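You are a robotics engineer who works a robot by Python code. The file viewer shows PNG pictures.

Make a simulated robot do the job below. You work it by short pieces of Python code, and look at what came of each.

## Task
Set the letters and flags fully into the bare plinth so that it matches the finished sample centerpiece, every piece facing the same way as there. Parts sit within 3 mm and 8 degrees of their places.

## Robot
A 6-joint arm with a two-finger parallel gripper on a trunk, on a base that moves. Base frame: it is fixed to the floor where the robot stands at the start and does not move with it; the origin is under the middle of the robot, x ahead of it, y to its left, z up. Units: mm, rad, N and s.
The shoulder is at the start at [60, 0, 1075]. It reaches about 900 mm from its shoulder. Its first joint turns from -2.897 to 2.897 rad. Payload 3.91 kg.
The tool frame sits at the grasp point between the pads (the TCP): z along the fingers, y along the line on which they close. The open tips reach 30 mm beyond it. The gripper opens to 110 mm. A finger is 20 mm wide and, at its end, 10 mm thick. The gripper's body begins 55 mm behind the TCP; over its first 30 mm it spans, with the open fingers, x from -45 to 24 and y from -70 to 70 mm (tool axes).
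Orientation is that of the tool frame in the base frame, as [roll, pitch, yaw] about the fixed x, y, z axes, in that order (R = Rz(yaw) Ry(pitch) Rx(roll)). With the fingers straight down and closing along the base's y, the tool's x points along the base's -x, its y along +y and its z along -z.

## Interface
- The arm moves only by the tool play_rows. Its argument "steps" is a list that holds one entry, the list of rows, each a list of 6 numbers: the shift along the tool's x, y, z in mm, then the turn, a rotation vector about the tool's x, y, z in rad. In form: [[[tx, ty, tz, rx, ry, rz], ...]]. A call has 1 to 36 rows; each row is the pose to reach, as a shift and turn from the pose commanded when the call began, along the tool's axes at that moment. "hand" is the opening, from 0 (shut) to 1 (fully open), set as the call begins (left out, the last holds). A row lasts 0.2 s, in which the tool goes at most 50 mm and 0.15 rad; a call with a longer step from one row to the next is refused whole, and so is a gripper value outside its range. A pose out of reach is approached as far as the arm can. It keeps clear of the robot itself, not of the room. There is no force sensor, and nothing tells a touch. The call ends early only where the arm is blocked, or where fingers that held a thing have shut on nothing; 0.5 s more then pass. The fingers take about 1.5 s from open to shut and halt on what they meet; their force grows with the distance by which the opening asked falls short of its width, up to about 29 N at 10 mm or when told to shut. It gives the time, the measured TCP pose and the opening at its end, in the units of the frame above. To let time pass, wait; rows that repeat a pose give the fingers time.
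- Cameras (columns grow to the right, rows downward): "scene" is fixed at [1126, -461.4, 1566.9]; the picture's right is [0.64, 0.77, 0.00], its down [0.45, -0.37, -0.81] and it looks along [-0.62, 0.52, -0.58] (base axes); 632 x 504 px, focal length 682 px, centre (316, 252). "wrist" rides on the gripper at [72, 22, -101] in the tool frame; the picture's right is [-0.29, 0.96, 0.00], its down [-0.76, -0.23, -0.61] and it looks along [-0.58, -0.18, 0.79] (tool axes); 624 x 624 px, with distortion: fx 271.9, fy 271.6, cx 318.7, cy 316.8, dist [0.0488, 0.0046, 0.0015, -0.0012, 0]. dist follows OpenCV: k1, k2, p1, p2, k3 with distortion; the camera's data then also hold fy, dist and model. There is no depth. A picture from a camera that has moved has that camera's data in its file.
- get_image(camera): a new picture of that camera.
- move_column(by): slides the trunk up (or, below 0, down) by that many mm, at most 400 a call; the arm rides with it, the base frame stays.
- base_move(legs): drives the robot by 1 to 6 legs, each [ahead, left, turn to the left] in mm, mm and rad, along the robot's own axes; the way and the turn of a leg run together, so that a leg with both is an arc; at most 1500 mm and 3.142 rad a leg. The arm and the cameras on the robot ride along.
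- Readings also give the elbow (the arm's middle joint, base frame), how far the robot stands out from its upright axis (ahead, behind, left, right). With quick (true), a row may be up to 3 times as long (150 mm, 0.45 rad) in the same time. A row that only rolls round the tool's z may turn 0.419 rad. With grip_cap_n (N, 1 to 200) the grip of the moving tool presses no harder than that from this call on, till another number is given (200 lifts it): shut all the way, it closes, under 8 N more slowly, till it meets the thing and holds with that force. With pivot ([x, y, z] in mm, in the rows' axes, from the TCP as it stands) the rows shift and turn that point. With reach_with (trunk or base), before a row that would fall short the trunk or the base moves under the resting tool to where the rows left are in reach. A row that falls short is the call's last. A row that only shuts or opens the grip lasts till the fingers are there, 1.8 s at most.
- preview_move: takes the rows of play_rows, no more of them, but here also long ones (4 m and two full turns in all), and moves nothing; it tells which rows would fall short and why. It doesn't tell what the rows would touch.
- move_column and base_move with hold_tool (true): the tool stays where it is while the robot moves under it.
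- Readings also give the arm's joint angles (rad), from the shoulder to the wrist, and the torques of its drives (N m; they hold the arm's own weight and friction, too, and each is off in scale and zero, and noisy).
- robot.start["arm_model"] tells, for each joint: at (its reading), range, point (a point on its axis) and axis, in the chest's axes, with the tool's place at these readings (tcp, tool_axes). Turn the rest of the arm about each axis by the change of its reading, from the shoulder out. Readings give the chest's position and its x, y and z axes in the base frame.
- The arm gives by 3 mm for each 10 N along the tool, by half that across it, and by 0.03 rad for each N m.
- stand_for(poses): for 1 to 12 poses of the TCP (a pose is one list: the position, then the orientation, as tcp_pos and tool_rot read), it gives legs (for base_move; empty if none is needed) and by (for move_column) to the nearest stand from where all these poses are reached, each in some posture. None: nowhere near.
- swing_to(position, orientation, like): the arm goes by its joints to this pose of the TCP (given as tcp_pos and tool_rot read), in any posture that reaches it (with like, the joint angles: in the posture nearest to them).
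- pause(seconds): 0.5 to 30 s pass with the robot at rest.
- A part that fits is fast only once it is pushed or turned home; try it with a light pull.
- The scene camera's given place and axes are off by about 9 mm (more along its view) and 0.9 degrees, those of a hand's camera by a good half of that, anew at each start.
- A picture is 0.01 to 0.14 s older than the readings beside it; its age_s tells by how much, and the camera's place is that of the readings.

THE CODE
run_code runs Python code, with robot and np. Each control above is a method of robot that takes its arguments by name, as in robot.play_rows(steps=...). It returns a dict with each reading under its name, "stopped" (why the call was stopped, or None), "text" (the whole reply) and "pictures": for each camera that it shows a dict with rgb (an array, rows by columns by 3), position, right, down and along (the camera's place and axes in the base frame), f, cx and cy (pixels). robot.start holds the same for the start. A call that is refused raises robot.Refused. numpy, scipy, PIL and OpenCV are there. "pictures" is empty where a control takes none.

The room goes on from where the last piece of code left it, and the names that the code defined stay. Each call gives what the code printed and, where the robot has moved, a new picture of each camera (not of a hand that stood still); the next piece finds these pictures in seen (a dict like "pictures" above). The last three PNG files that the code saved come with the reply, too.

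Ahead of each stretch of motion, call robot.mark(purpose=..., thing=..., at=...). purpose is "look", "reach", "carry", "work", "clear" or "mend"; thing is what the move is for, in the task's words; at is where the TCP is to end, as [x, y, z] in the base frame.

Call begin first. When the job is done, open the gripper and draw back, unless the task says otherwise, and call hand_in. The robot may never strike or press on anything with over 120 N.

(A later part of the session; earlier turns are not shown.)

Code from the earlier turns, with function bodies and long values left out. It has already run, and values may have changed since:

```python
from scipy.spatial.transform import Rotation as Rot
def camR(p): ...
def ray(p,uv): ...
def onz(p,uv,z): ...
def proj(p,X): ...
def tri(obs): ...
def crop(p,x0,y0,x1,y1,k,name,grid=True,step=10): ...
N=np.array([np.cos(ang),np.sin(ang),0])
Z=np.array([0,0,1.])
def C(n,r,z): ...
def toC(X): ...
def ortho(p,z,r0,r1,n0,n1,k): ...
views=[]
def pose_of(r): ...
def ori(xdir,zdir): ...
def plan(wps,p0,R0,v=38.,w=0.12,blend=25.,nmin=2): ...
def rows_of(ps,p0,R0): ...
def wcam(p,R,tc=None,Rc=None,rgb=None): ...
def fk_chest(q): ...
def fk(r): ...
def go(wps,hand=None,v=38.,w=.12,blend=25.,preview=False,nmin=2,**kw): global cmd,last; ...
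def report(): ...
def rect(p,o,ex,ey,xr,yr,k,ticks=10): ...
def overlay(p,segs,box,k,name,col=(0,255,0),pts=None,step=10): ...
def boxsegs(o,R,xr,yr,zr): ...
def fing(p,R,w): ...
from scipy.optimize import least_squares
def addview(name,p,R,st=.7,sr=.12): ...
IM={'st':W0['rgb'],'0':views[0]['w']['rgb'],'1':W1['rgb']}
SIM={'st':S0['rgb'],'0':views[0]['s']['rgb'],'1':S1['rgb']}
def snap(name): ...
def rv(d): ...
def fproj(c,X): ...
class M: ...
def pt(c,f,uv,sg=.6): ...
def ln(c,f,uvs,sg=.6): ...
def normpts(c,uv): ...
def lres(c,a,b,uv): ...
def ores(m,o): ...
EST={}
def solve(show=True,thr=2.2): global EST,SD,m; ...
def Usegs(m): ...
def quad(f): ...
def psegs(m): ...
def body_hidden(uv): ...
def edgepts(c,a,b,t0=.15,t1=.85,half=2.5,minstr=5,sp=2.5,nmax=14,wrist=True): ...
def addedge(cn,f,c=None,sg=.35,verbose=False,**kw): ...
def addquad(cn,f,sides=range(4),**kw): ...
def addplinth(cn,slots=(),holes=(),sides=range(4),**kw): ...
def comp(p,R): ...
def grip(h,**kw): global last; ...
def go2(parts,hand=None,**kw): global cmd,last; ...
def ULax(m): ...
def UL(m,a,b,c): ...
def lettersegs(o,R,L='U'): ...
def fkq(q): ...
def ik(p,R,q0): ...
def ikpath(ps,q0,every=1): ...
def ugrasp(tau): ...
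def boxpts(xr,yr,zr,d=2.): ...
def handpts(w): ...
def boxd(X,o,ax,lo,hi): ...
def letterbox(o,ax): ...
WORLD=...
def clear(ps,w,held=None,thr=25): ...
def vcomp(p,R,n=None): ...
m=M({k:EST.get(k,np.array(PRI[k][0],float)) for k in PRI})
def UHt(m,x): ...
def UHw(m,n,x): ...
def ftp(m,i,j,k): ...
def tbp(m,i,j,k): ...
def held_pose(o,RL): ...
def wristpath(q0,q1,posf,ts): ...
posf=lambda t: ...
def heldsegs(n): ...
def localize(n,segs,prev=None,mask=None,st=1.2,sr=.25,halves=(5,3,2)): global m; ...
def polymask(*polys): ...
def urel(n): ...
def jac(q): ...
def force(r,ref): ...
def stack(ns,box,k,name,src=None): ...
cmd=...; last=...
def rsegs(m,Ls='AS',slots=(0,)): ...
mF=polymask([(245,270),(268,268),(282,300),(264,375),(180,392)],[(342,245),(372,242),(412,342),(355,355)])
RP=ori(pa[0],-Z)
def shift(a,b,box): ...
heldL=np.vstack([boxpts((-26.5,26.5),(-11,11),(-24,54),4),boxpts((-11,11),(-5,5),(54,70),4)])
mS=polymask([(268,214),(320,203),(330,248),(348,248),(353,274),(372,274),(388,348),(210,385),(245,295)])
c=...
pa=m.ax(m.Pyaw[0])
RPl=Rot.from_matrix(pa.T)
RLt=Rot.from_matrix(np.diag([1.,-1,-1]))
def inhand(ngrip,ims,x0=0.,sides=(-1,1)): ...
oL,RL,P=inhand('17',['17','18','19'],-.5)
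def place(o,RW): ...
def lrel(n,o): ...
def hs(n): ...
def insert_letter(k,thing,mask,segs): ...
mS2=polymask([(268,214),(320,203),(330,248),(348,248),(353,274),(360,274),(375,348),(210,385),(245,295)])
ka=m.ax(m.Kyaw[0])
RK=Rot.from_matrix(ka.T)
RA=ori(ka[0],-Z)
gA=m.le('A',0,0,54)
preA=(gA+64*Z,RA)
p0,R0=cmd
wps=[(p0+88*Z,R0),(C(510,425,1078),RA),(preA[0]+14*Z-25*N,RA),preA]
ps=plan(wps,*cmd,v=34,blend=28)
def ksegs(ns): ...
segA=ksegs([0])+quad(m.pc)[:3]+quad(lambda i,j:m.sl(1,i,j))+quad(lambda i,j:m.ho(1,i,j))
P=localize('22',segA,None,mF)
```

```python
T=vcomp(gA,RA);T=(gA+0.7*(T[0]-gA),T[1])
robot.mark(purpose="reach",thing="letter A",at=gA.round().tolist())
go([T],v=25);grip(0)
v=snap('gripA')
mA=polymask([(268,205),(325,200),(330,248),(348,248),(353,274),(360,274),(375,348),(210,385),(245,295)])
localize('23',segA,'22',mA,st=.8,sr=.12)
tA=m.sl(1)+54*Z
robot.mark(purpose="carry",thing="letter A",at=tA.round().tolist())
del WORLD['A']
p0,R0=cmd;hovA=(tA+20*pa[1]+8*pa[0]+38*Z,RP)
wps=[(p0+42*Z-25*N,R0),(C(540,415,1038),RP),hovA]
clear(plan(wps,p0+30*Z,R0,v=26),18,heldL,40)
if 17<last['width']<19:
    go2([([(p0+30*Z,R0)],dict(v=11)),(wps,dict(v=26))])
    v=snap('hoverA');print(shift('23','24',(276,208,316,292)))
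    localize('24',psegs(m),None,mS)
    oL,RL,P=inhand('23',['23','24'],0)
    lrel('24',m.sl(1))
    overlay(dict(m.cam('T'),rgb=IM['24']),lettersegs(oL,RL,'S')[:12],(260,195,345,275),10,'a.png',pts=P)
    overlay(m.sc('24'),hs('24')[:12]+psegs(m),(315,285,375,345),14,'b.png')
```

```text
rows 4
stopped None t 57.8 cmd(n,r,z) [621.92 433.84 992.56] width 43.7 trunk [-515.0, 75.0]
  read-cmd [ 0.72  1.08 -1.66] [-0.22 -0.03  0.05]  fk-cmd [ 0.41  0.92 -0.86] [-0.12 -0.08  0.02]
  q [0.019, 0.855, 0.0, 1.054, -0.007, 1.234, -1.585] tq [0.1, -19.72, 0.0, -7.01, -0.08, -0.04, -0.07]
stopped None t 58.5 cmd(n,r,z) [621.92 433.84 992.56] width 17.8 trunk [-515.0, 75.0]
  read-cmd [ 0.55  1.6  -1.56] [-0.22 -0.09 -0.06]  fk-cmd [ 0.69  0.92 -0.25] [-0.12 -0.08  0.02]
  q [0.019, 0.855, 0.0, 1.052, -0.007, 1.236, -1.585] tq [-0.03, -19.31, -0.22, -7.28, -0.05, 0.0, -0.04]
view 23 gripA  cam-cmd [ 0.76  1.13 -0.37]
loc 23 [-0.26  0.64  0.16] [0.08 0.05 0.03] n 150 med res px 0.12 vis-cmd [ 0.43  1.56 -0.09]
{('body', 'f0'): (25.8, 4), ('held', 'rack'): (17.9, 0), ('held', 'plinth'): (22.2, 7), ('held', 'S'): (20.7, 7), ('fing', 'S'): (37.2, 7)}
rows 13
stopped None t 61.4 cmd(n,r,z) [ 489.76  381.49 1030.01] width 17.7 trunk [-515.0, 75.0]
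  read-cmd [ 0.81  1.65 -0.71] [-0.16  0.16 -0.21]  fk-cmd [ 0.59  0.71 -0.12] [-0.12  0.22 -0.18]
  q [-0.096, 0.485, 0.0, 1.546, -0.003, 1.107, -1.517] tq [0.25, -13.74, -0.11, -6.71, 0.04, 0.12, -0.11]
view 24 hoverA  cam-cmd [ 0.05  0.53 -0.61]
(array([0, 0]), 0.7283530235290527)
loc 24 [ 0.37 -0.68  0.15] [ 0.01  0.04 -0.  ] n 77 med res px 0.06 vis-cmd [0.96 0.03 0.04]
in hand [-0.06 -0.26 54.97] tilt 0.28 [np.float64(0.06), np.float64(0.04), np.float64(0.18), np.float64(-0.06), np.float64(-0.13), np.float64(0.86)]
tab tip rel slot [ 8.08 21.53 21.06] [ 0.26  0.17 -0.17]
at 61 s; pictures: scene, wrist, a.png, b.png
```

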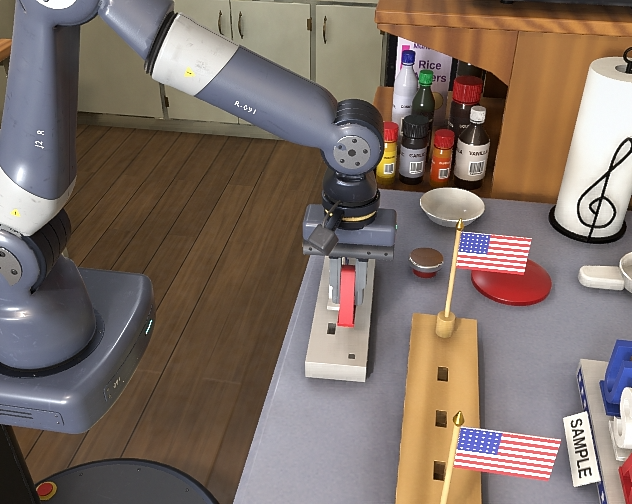

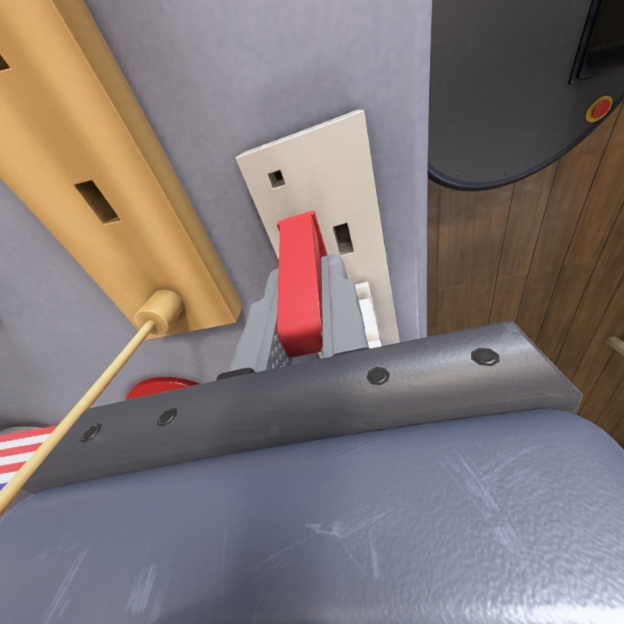

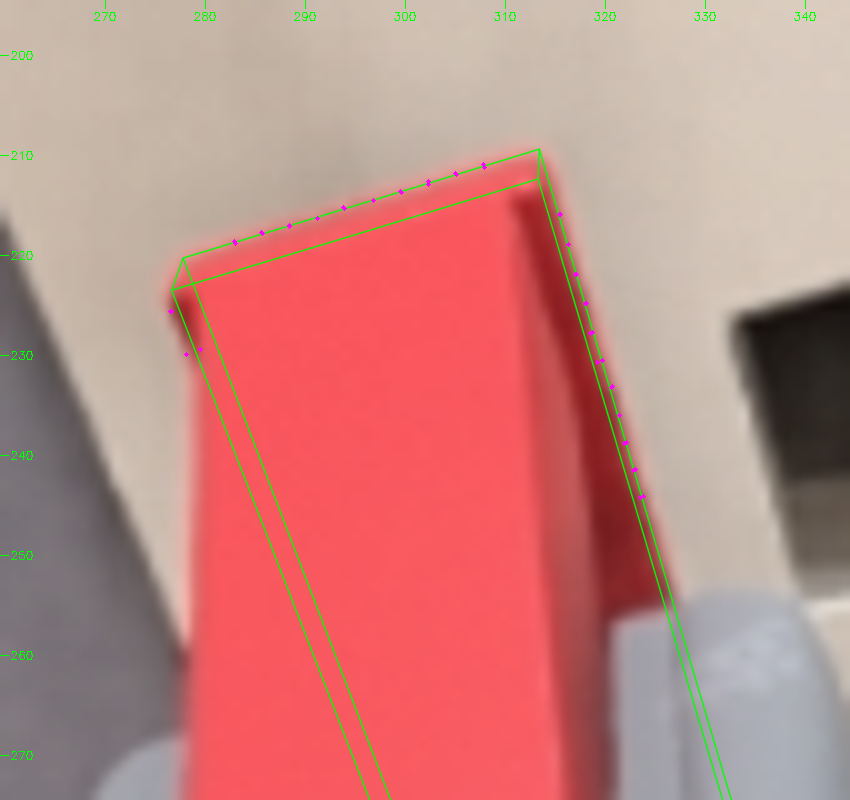

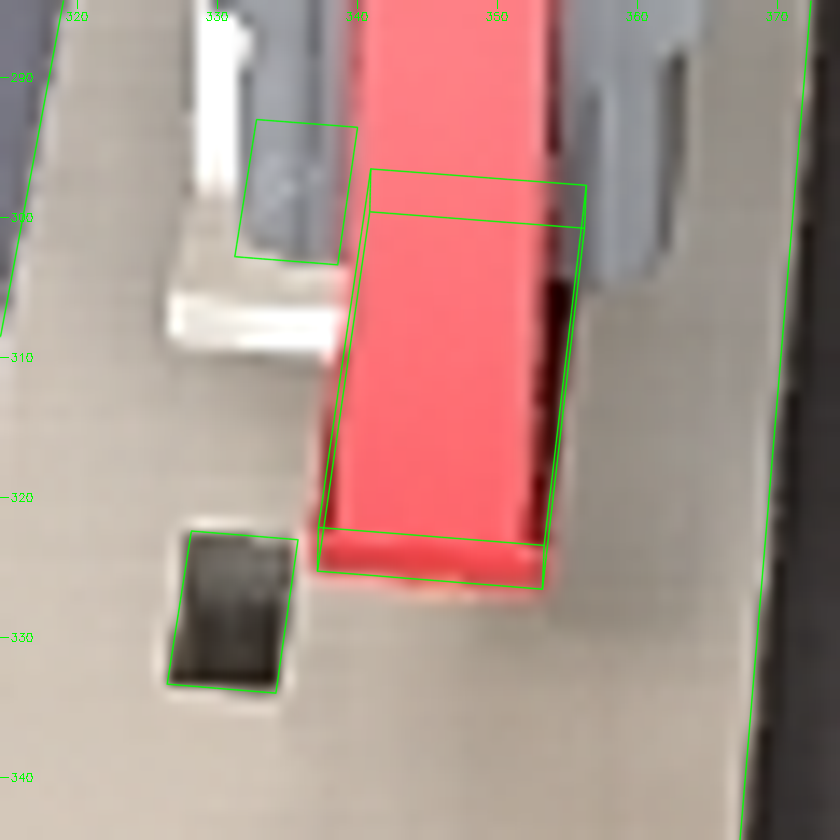

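```python
insert_letter(1,"letter A",mS2,psegs(m)+ksegs([-1])[2:])
```

```text
rows 5
stopped None t 62.7 cmd(n,r,z) [ 468.17  374.25 1012.45] width 17.7 trunk [-515.0, 75.0]
  read-cmd [ 0.93  0.84 -0.85] [-0.18 -0.11 -0.5 ]  fk-cmd [ 0.44  0.94 -0.55] [-0.09 -0.08 -0.41]
  q [-0.119, 0.469, 0.0, 1.634, -0.005, 1.045, -1.492] tq [0.41, -13.33, -0.11, -6.41, 0.0, -0.01, -0.09]
view 25 mouth  cam-cmd [ 0.58  0.24 -0.66]
loc 25 [ 0.28 -0.1   0.65] [ 0.02 -0.03 -0.06] n 98 med res px 0.12 vis-cmd [0.72 0.84 0.1 ]
tab tip rel slot [ 0.74 -0.73  3.57] [-0.37  0.05 -0.28]
step [  0.23  -0.81 -21.57]
rows 7
stopped None t 64.3 cmd(n,r,z) [468.4  373.44 990.88] width 17.7 trunk [-515.0, 75.0]
  read-cmd [1.57 0.16 0.82] [-0.08 -0.07 -0.27]  fk-cmd [0.96 1.2  0.57] [-0.02 -0.11 -0.33]
  q [-0.12, 0.503, 0.0, 1.658, -0.005, 0.981, -1.497] tq [-0.42, -11.81, -0.29, -5.8, 0.08, -0.33, -0.06]
view 26 in  cam-cmd [0.03 1.13 1.3 ]
force [-1.32  1.38  4.29]
loc 26 [-0.12 -0.57  0.91] [ 0.05 -0.1   0.04] n 86 med res px 0.13 vis-cmd [0.83 0.63 1.48]
tab tip rel slot [ -0.35   0.   -16.62] [-0.1   0.11  0.18]
at 64 s; pictures: scene, wrist, a.png, b.png
```

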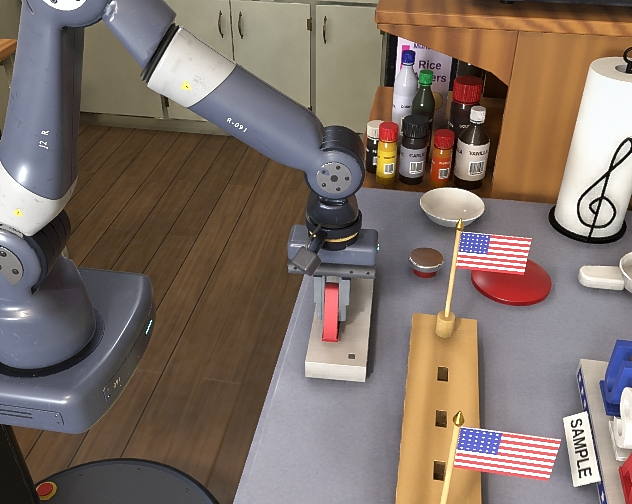

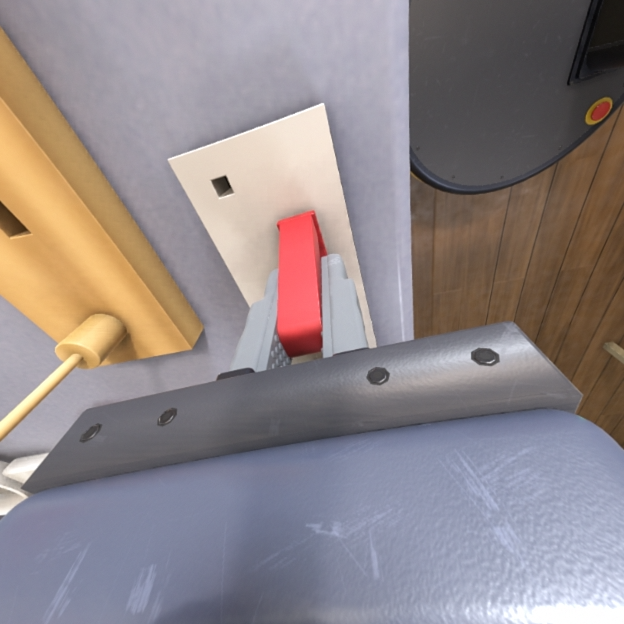

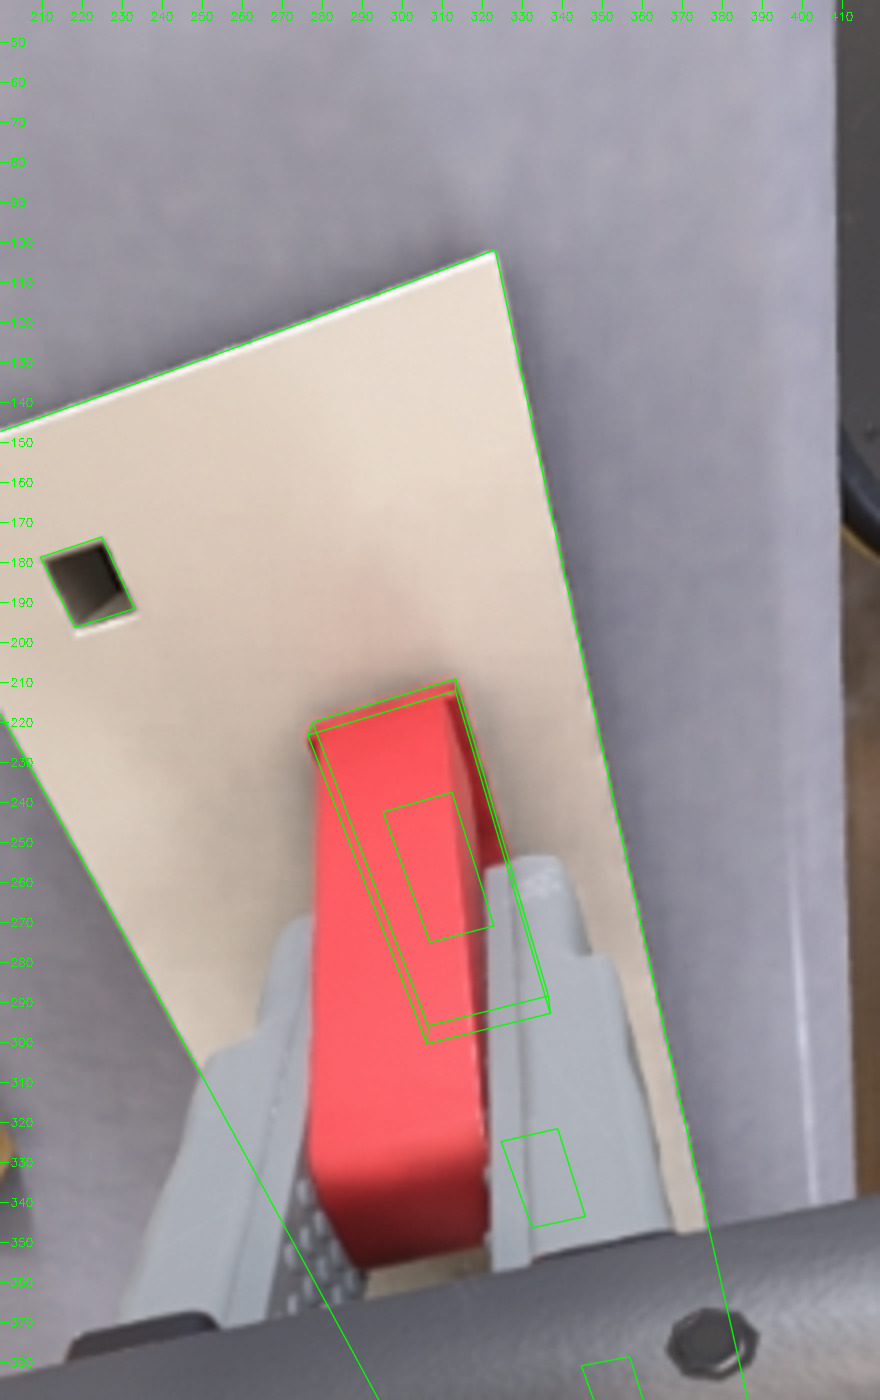

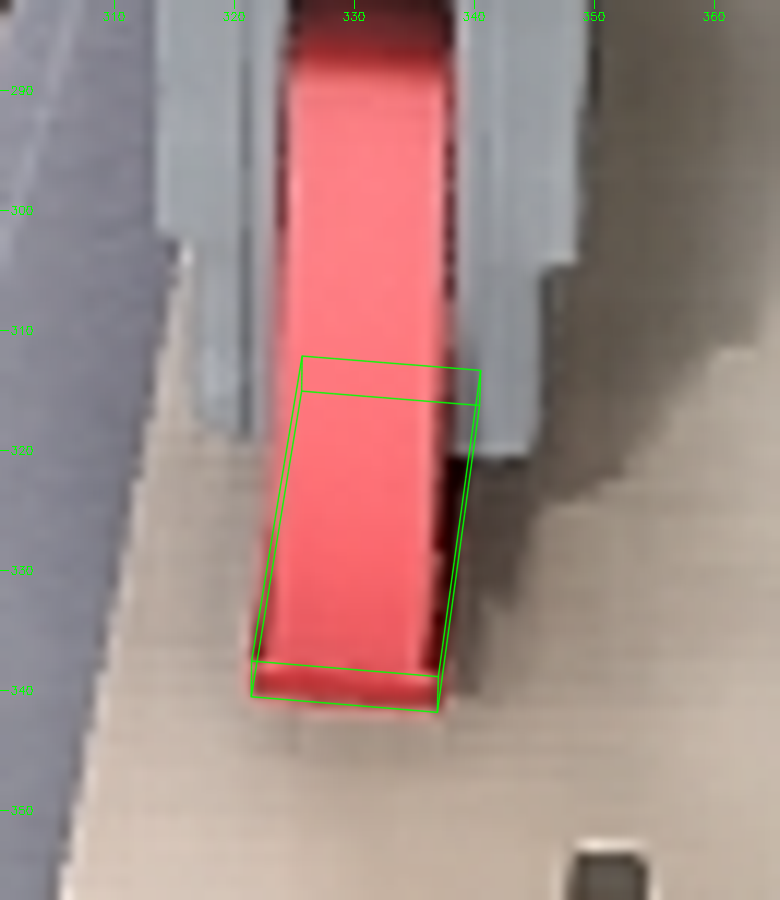

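```python
WORLD['A']=letterbox(m.sl(1),pa)
def sil(c,A,B,rho):
    u=(B-A)/np.linalg.norm(B-A);d=c['position']-A;d=d-u*(d@u);D=np.linalg.norm(d);d/=D;t=np.cross(u,d);s_=rho/D
    return [(A+rho*(s_*d+k*np.sqrt(1-s_*s_)*t),B+rho*(s_*d+k*np.sqrt(1-s_*s_)*t)) for k in(1,-1)]
def circ(o,R,rho,z,n=16):
    P=[o+R.apply([rho*np.cos(a),rho*np.sin(a),z]) for a in np.linspace(0,2*np.pi,n+1)];return list(zip(P[:-1],P[1:]))
FG=dict(rp=3.,rc=11.,hc=26.,c0=119.,c1=168.,cl=85.,top=185.,peg=8.,pl=16.)
def flagsegs(c,o,R,peg=True):
    u=R.apply(Z);g=FG;W=lambda *x:o+R.apply(x)
    s_=sil(c,o,o+g['hc']*u,g['rc'])+sil(c,o+g['hc']*u,o+170*u,g['rp'])+circ(o,R,g['rc'],0)+circ(o,R,g['rc'],g['hc'])
    s_+=[(W(0,3,g['c0']),W(0,g['cl'],g['c0'])),(W(0,g['cl'],g['c0']),W(0,g['cl'],g['c1'])),(W(0,g['cl'],g['c1']),W(0,3,g['c1']))]
    if peg: h=g['peg']/2;s_+=boxsegs(o,R,(-h,h),(-h,h),(0,-g['pl']+2))
    return s_
def fitflag(a0,items):
    x=np.array([a0,0,3.,11.])
    def seg(x,c,z0,z1,k): return sil(c,m.rk(x[0],x[1],z0),m.rk(x[0],x[1],z1),x[2] if z0>26 else x[3])[k]
    for half in(3,2,1.5):
        E=[(c,z0,z1,k,edgepts(c,*seg(x,c,z0,z1,k),t0=0,t1=1,half=half if 'dist' in c else 1.5)) for c,z0,z1 in items for k in(0,1)];E=[e for e in E if len(e[4])]
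        x=least_squares(lambda x:np.concatenate([lres(c,*seg(x,c,z0,z1,k),e) for c,z0,z1,k,e in E]),x,loss='soft_l1',f_scale=.5).x
    print(x,np.array([lres(c,*seg(x,c,z0,z1,k),e).mean() for c,z0,z1,k,e in E]));return x
xf0=fitflag(-154.5,[(m.cam('19'),45,85),(m.cam('19'),4,22),(m.cam('24'),45,115),(m.cam('22'),45,70),(m.cam('26'),45,80),(m.sc('24'),50,110),(m.cam('8'),75,115)])
xf1=fitflag(154.,[(m.cam('16'),45,70),(m.cam('1'),45,110),(m.cam('1'),4,22),(m.sc('24'),80,115),(m.cam('7'),4,22)])
Fo=[m.rk(xf0[0],xf0[1]),m.rk(xf1[0],xf1[1])];print(toC(Fo[0]),toC(Fo[1]))
c=m.sc('24');overlay(c,flagsegs(c,Fo[0],RK,0)+flagsegs(c,Fo[1],RK,0),(420,210,580,504),4,'a.png')
c=m.cam('19');overlay(c,flagsegs(c,Fo[0],RK,0)[:36],(0,180,160,300),7,'b.png')
def fgrasp(az,th=62,h=82,zt=16):
    a,t=np.radians([az,th]);d=np.array([-np.sin(a),np.cos(a),0.])   # flag frame: x right, y along cloth
    z=-d*np.sin(t)-Z*np.cos(t);x=d*np.cos(t)-Z*np.sin(t)
    return h*Z-zt*z,ori(x,z)
RF=[RPl*rv([0,0,90]),RPl*rv([0,0,-90])];Ho=[m.ho(-1),m.ho(1)]
for i,az in((0,117),(1,247)):
    fp,fR=fgrasp(az)
    for nm,o,R in(('pick',Fo[i],RK),('place',Ho[i],RF[i])):
        T=(o+R.apply(fp),R*fR);q,e=ik(*T,[0,.5,0,1.6,0.5 if i==0 else -.5,-.8,0]);print(i,nm,toC(T[0]),q,e<1e-5);clear([T],26)
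```

```text
[-154.23   -0.27    2.95   11.96] [ 0.34  0.37 -0.02 -0.04 -0.13 -0.11  0.65 -0.2  -0.38 -0.2   0.34 -0.32]
[153.71  -0.11   2.87  11.88] [-0.11  0.01  0.24 -0.13 -0.04 -0.14 -0.42  0.32  0.21]
[622.4  356.01 937.5 ] [621.18 663.96 937.5 ]
0 pick [ 616.05  343.39 1027.01] [-0.47  0.89  0.    1.24  2.   -1.32 -1.06] True
{('fing', 'f0'): (-6.0, 0)}
0 place [ 480.04  198.06 1027.52] [-0.48  0.44  0.    2.09 -0.08 -0.48  0.05] True
{('fing', 'U'): (7.5, 0), ('body', 'U'): (15.3, 0), ('body', 'S'): (15.3, 0)}
1 pick [ 615.61  676.94 1027.01] [ 0.72  1.18  0.    0.67 -2.13 -1.7   1.18] True
{('fing', 'f1'): (-6.0, 0)}
1 place [ 490.35  418.73 1027.52] [-0.25  0.39  0.    2.18  0.96 -0.67 -0.52] True
{('fing', 'A'): (7.0, 0), ('body', 'S'): (15.3, 0), ('body', 'A'): (16.0, 0)}
at 64 s; pictures: a.png, b.png
```

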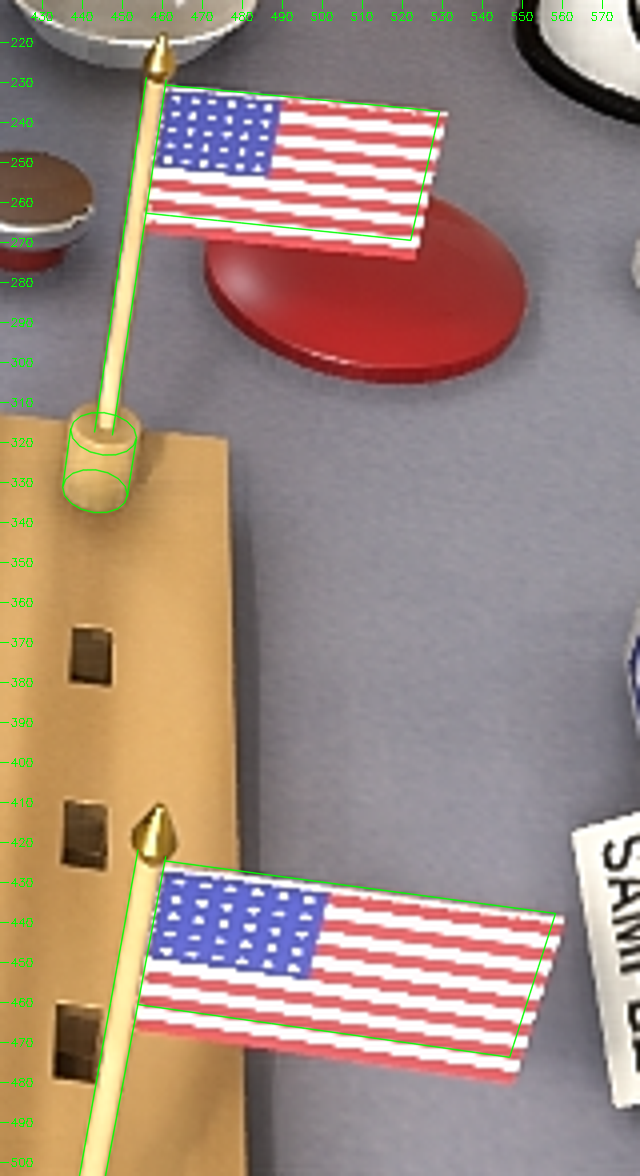

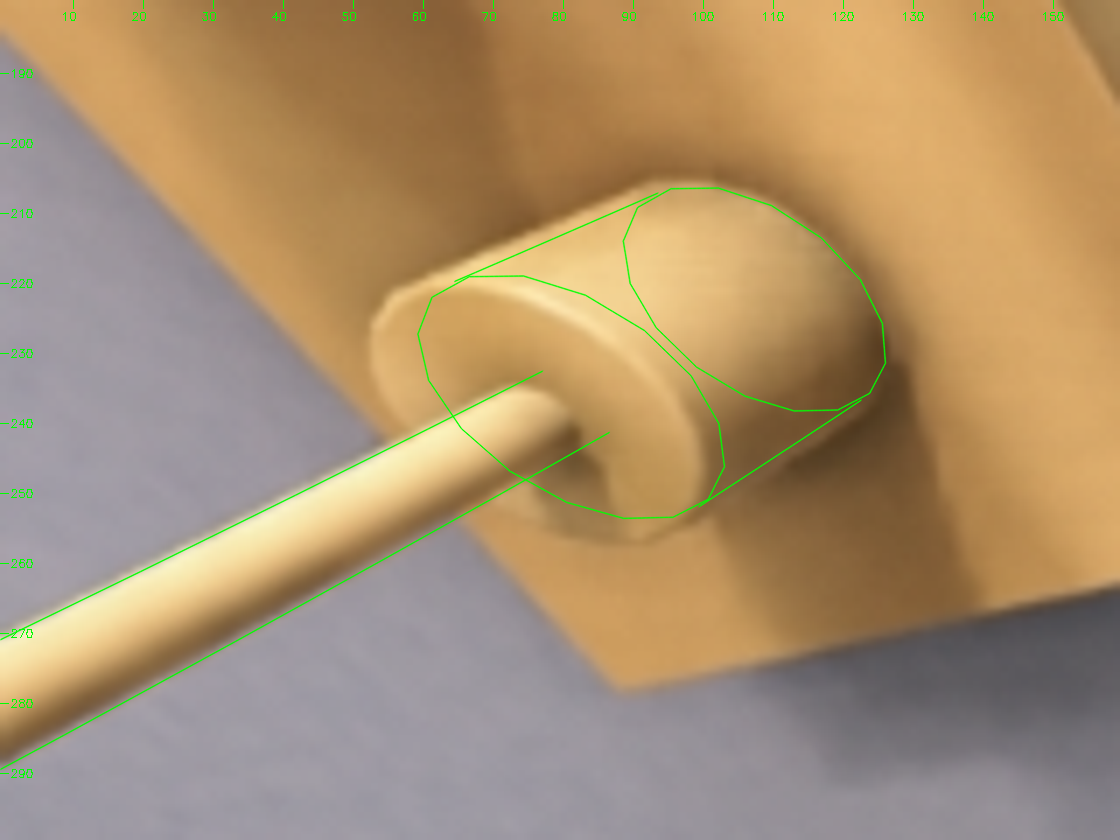

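```python
FG.update(rc=12.,hc=30.,c0=111.,cl=86.)
def setflag(name,o,R):
    ax=R.as_matrix().T
    WORLD[name]=(o,ax,(-3,-3,0),(3,3,172));WORLD[name+'t']=(o,ax,(-5,-5,170),(5,5,186));WORLD[name+'c']=(o,ax,(-1.5,0,110),(1.5,87,169));WORLD[name+'k']=(o,ax,(-12,-12,0),(12,12,30))
def delflag(name):
    for k in('','t','c','k'): WORLD.pop(name+k,None)
setflag('f0',Fo[0],RK);setflag('f1',Fo[1],RK)
fp,fR=fgrasp(246,h=86);G1=(Fo[1]+RK.apply(fp),RK*fR)
pre=(G1[0]-G1[1].apply([0,0,32]),G1[1])
p0,R0=cmd
wps=[(p0+85*Z,R0),(pre[0]-G1[1].apply([0,0,30]),pre[1]),pre]
ps=plan(wps,*cmd,v=34,w=.125,blend=25);clear(ps,32,None,40);ikpath(ps+[G1],last['joint angles'],3)
robot.mark(purpose="clear",thing="letter A",at=wps[0][0].round().tolist())
grip(0.3)
robot.mark(purpose="reach",thing="right flag",at=G1[0].round().tolist())
go(wps,v=34,w=.125,blend=25)
v=snap('preF1')
c=m.cam('27');overlay(c,flagsegs(c,Fo[1],RK,0)+ksegs([-1,0,1])+psegs(m),(100,0,624,420),3,'a.png',step=20)
```

```text
{('fing', 'plinth'): (31.2, 0), ('fing', 'S'): (28.2, 0), ('fing', 'A'): (3.9, 0), ('body', 'S'): (37.8, 0), ('body', 'A'): (37.9, 0), ('body', 'f1'): (14.4, 11), ('body', 'f1t'): (3.3, 11), ('body', 'f1c'): (18.2, 11), ('fing', 'f1'): (7.9, 13), ('fing', 'f1t'): (33.2, 12), ('fing', 'f1c'): (10.4, 13)}
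0 [468. 373. 999.] [-0.12  0.49  0.    1.65 -0.    1.   -1.5 ] dq 0.02 
3 [ 473.  387. 1074.] [-0.07  0.38  0.    1.55  0.04  1.2  -1.55] dq 0.05 
6 [ 505.  478. 1071.] [ 0.27  0.48  0.    1.46  0.34  1.23 -1.88] dq 0.11 
9 [ 538.  570. 1067.] [ 0.53  0.68  0.    1.24  0.6   1.41 -2.06] dq 0.09 
12 [ 570.  663. 1063.] [ 0.71  0.95  0.    0.89  0.83  1.65 -2.04] dq 0.13 
15 [ 601.  709. 1050.] [ 0.77  1.18  0.    0.59  1.01  1.77 -1.92] dq 0.03 
17 [ 615.  677. 1031.] [ 0.72  1.16  0.    0.69  1.02  1.69 -1.95] dq 0.07 
stopped None t 65.0 cmd(n,r,z) [468.4  373.44 990.88] width 32.4 trunk [-515.0, 75.0]
  read-cmd [ 0.81  0.43 -1.48] [-0.08 -0.07 -0.27]  fk-cmd [ 1.42  0.31 -0.67] [-0.01 -0.06 -0.22]
  q [-0.122, 0.506, 0.0, 1.658, -0.005, 0.977, -1.497] tq [-0.28, -12.49, 0.03, -6.06, -0.07, 0.08, 0.02]
rows 17
stopped None t 69.6 cmd(n,r,z) [ 603.77  702.6  1046.04] width 32.4 trunk [-515.0, 75.0]
  read-cmd [-0.03 -0.2  -1.74] [ 0.12 -0.14 -0.09]  fk-cmd [-0.01 -1.27 -0.07] [ 0.11  0.04 -0.03]
  q [0.759, 1.169, 0.0, 0.623, 1.014, 1.751, -1.927] tq [-0.38, -23.44, -0.14, -6.78, 0.86, 0.28, -0.07]
view 27 preF1  cam-cmd [-0.   -1.21 -1.48]
at 70 s; pictures: scene, wrist, a.png
```

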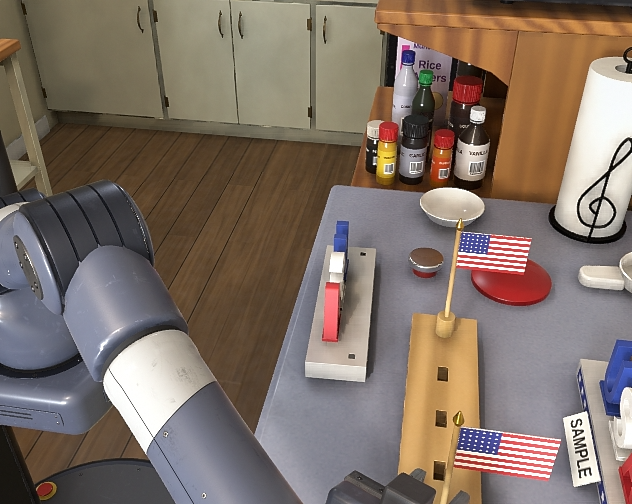

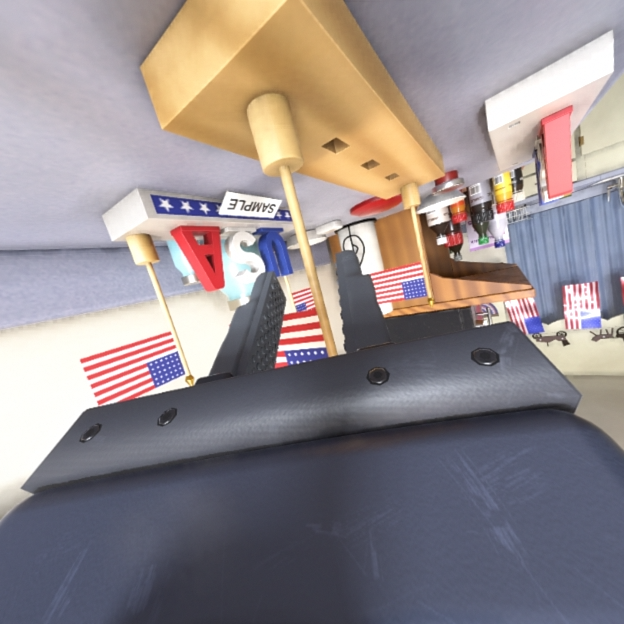

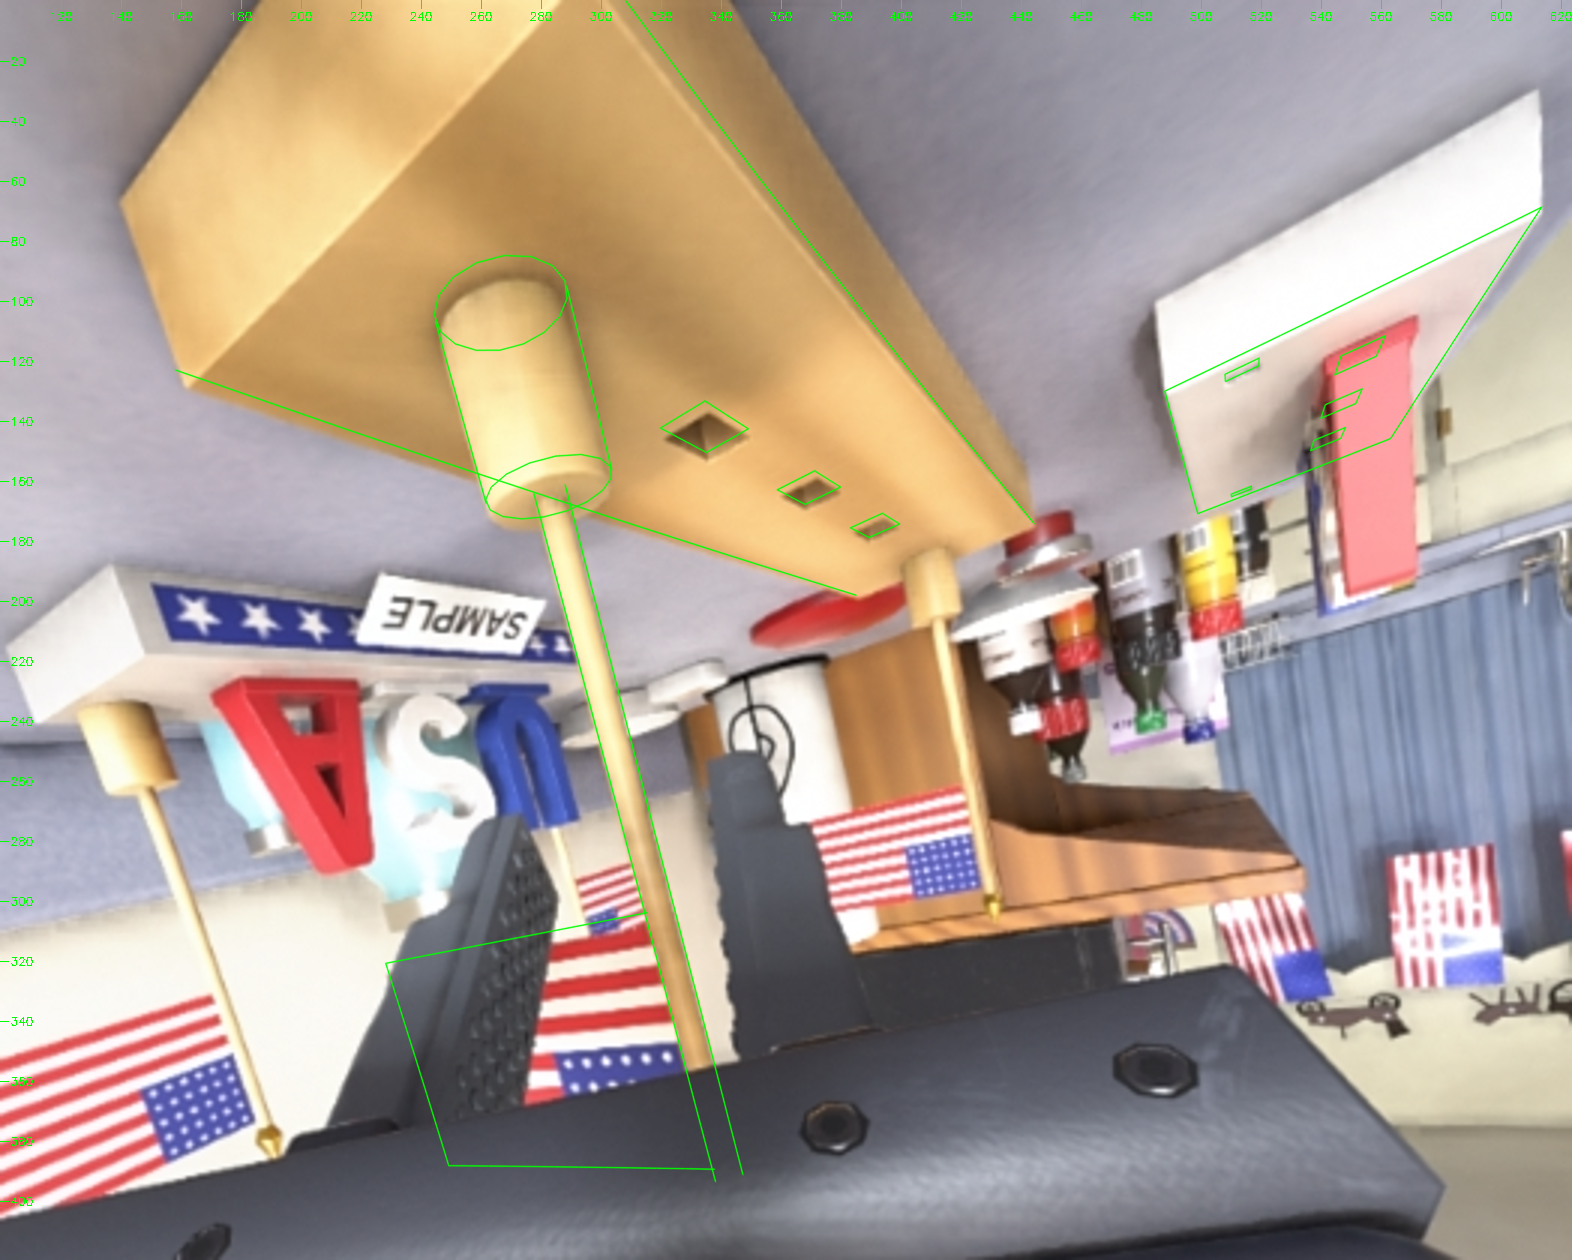

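```python
stack(['26','27'],(440,400,570,490),6,'b.png',SIM)
EST['vt27']=np.array([0,0,-2.5]);EST['vr27']=np.zeros(3);m=M(EST)
seg27=ksegs([-1,0,1])[1:]+[(m.kc(-1,-1,1),m.kc(1,-1,1)),(m.pc(1,-1,1),m.pc(1,1,1)),(m.pc(1,-1,1),m.pc(1,-1,0)),(m.pc(1,1,1),m.pc(1,1,0)),(m.pc(1,1),m.pc(-1,1))]
c=m.cam('27');seg27+=sil(c,Fo[1]+45*Z,Fo[1]+105*Z,2.95)+sil(c,Fo[0]+35*Z,Fo[0]+105*Z,2.95)
P=localize('27',seg27,'27',polymask([(255,150),(305,150),(305,178),(260,178)]))
c=m.cam('27');overlay(c,flagsegs(c,Fo[1],RK,0)+seg27,(100,0,624,420),3,'a.png',step=20,pts=P)
```

```text
loc 27 [-0.96  0.56 -1.94] [ 0.04  0.04 -0.21] n 181 med res px 0.12 vis-cmd [-0.96 -0.71 -2.02]
at 70 s; pictures: b.png, a.png
```

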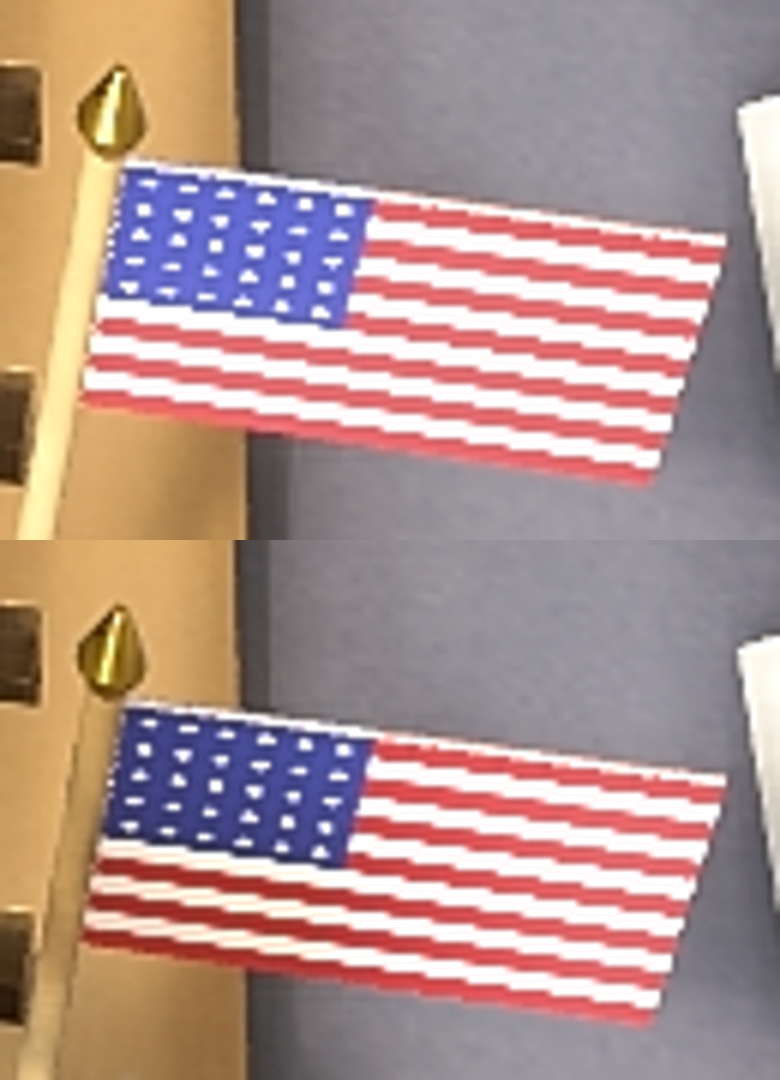

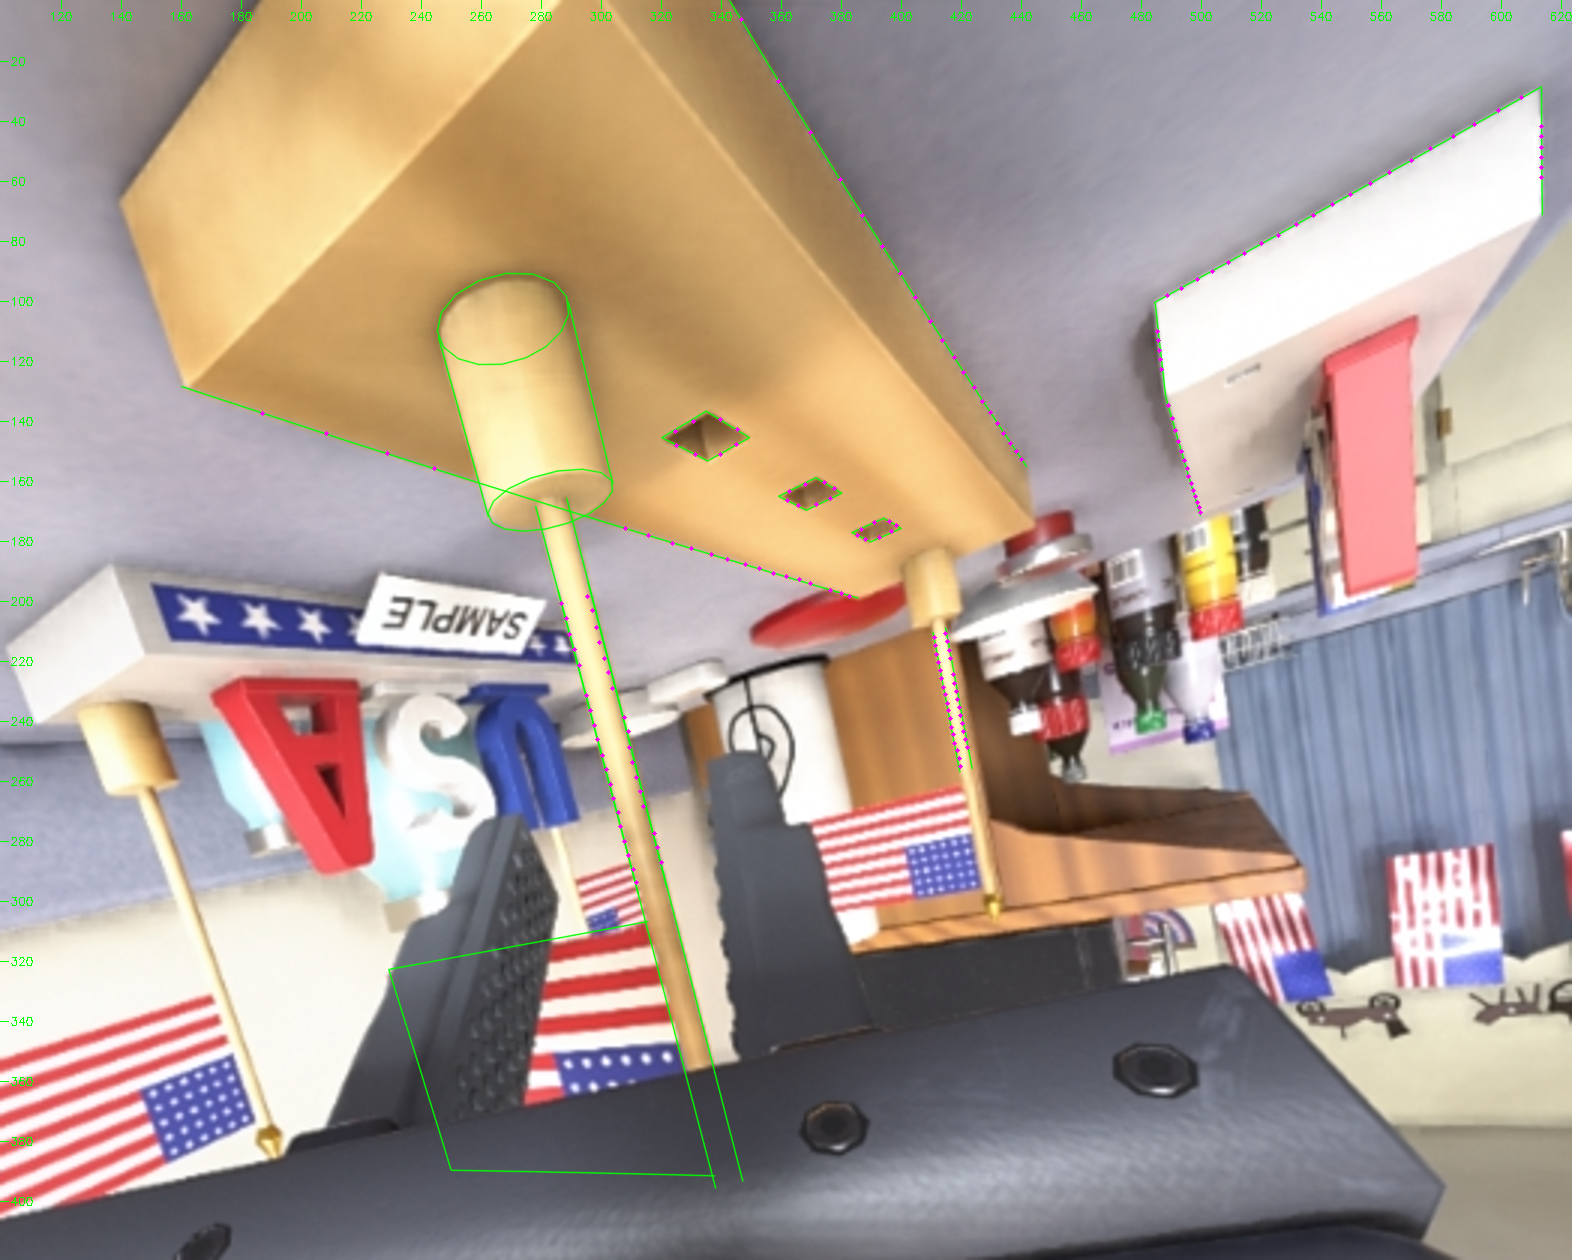

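```python
robot.mark(purpose="reach",thing="right flag",at=G1[0].round().tolist())
go([vcomp(*G1)],hand=0.2,v=14)
v=snap('atF1')
def segF(n,i):
    s_=ksegs([-1,0,1])[1:]+[(m.kc(-1,-1,1),m.kc(1,-1,1)),(m.pc(1,-1,1),m.pc(1,1,1)),(m.pc(1,-1,1),m.pc(1,-1,0)),(m.pc(1,1,1),m.pc(1,1,0)),(m.pc(1,1),m.pc(-1,1))]
    c=m.cam(n);return s_+sil(c,Fo[0]+35*Z,Fo[0]+105*Z,2.95)+(sil(c,Fo[1]+36*Z,Fo[1]+68*Z,2.95) if i else [])
mC=polymask([(243,95),(300,85),(320,190),(262,200)])
localize('28',segF('28',1),'27',mC)
p,R=m.tool('28');e=R.inv().apply(Fo[1]+86*Z-p);print('pole in tool',e,R.inv().apply(Z)*57.3)
if abs(e[1])<1.3:
    grip(0);v=snap('gripF1')
    P=localize('29',segF('29',0),'28',mC)
    c=m.cam('29');overlay(c,flagsegs(c,Fo[1],RK,0)[:37],(200,60,420,390),4,'a.png')
    stack(['28','29'],(400,400,570,504),6,'b.png',SIM)
```

```text
rows 4
stopped None t 70.6 cmd(n,r,z) [ 616.34  677.55 1033.03] width 21.7 trunk [-515.0, 75.0]
  read-cmd [ 0.83  1.51 -1.13] [ 0.34 -0.09 -0.35]  fk-cmd [ 0.21 -0.92 -0.36] [ 0.32 -0.   -0.3 ]
  q [0.717, 1.161, 0.0, 0.681, 1.021, 1.691, -1.946] tq [0.07, -22.86, -0.13, -6.86, 0.93, 0.33, -0.08]
view 28 atF1  cam-cmd [-1.05  0.07 -0.93]
loc 28 [-1.04  0.97 -1.39] [-0.    0.07 -0.19] n 177 med res px 0.13 vis-cmd [-0.82  0.05 -1.75]
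pole in tool [-0.02  0.49 16.69] [-50.67   0.08 -26.76]
stopped None t 71.4 cmd(n,r,z) [ 616.34  677.55 1033.03] width 4.8 trunk [-515.0, 75.0]
  read-cmd [ 0.52  1.11 -0.73] [-0.06 -0.03 -0.36]  fk-cmd [-0.2  -0.71 -0.5 ] [-0.08  0.03 -0.35]
  q [0.717, 1.157, 0.0, 0.686, 1.016, 1.686, -1.95] tq [-0.18, -22.33, -0.06, -6.96, 0.87, 0.29, -0.03]
view 29 gripF1  cam-cmd [-1.97  0.08 -0.43]
loc 29 [-0.71  1.09 -0.87] [-0.02  0.06 -0.11] n 146 med res px 0.11 vis-cmd [-0.91  0.38 -1.38]
at 71 s; pictures: scene, wrist, a.png, b.png
```

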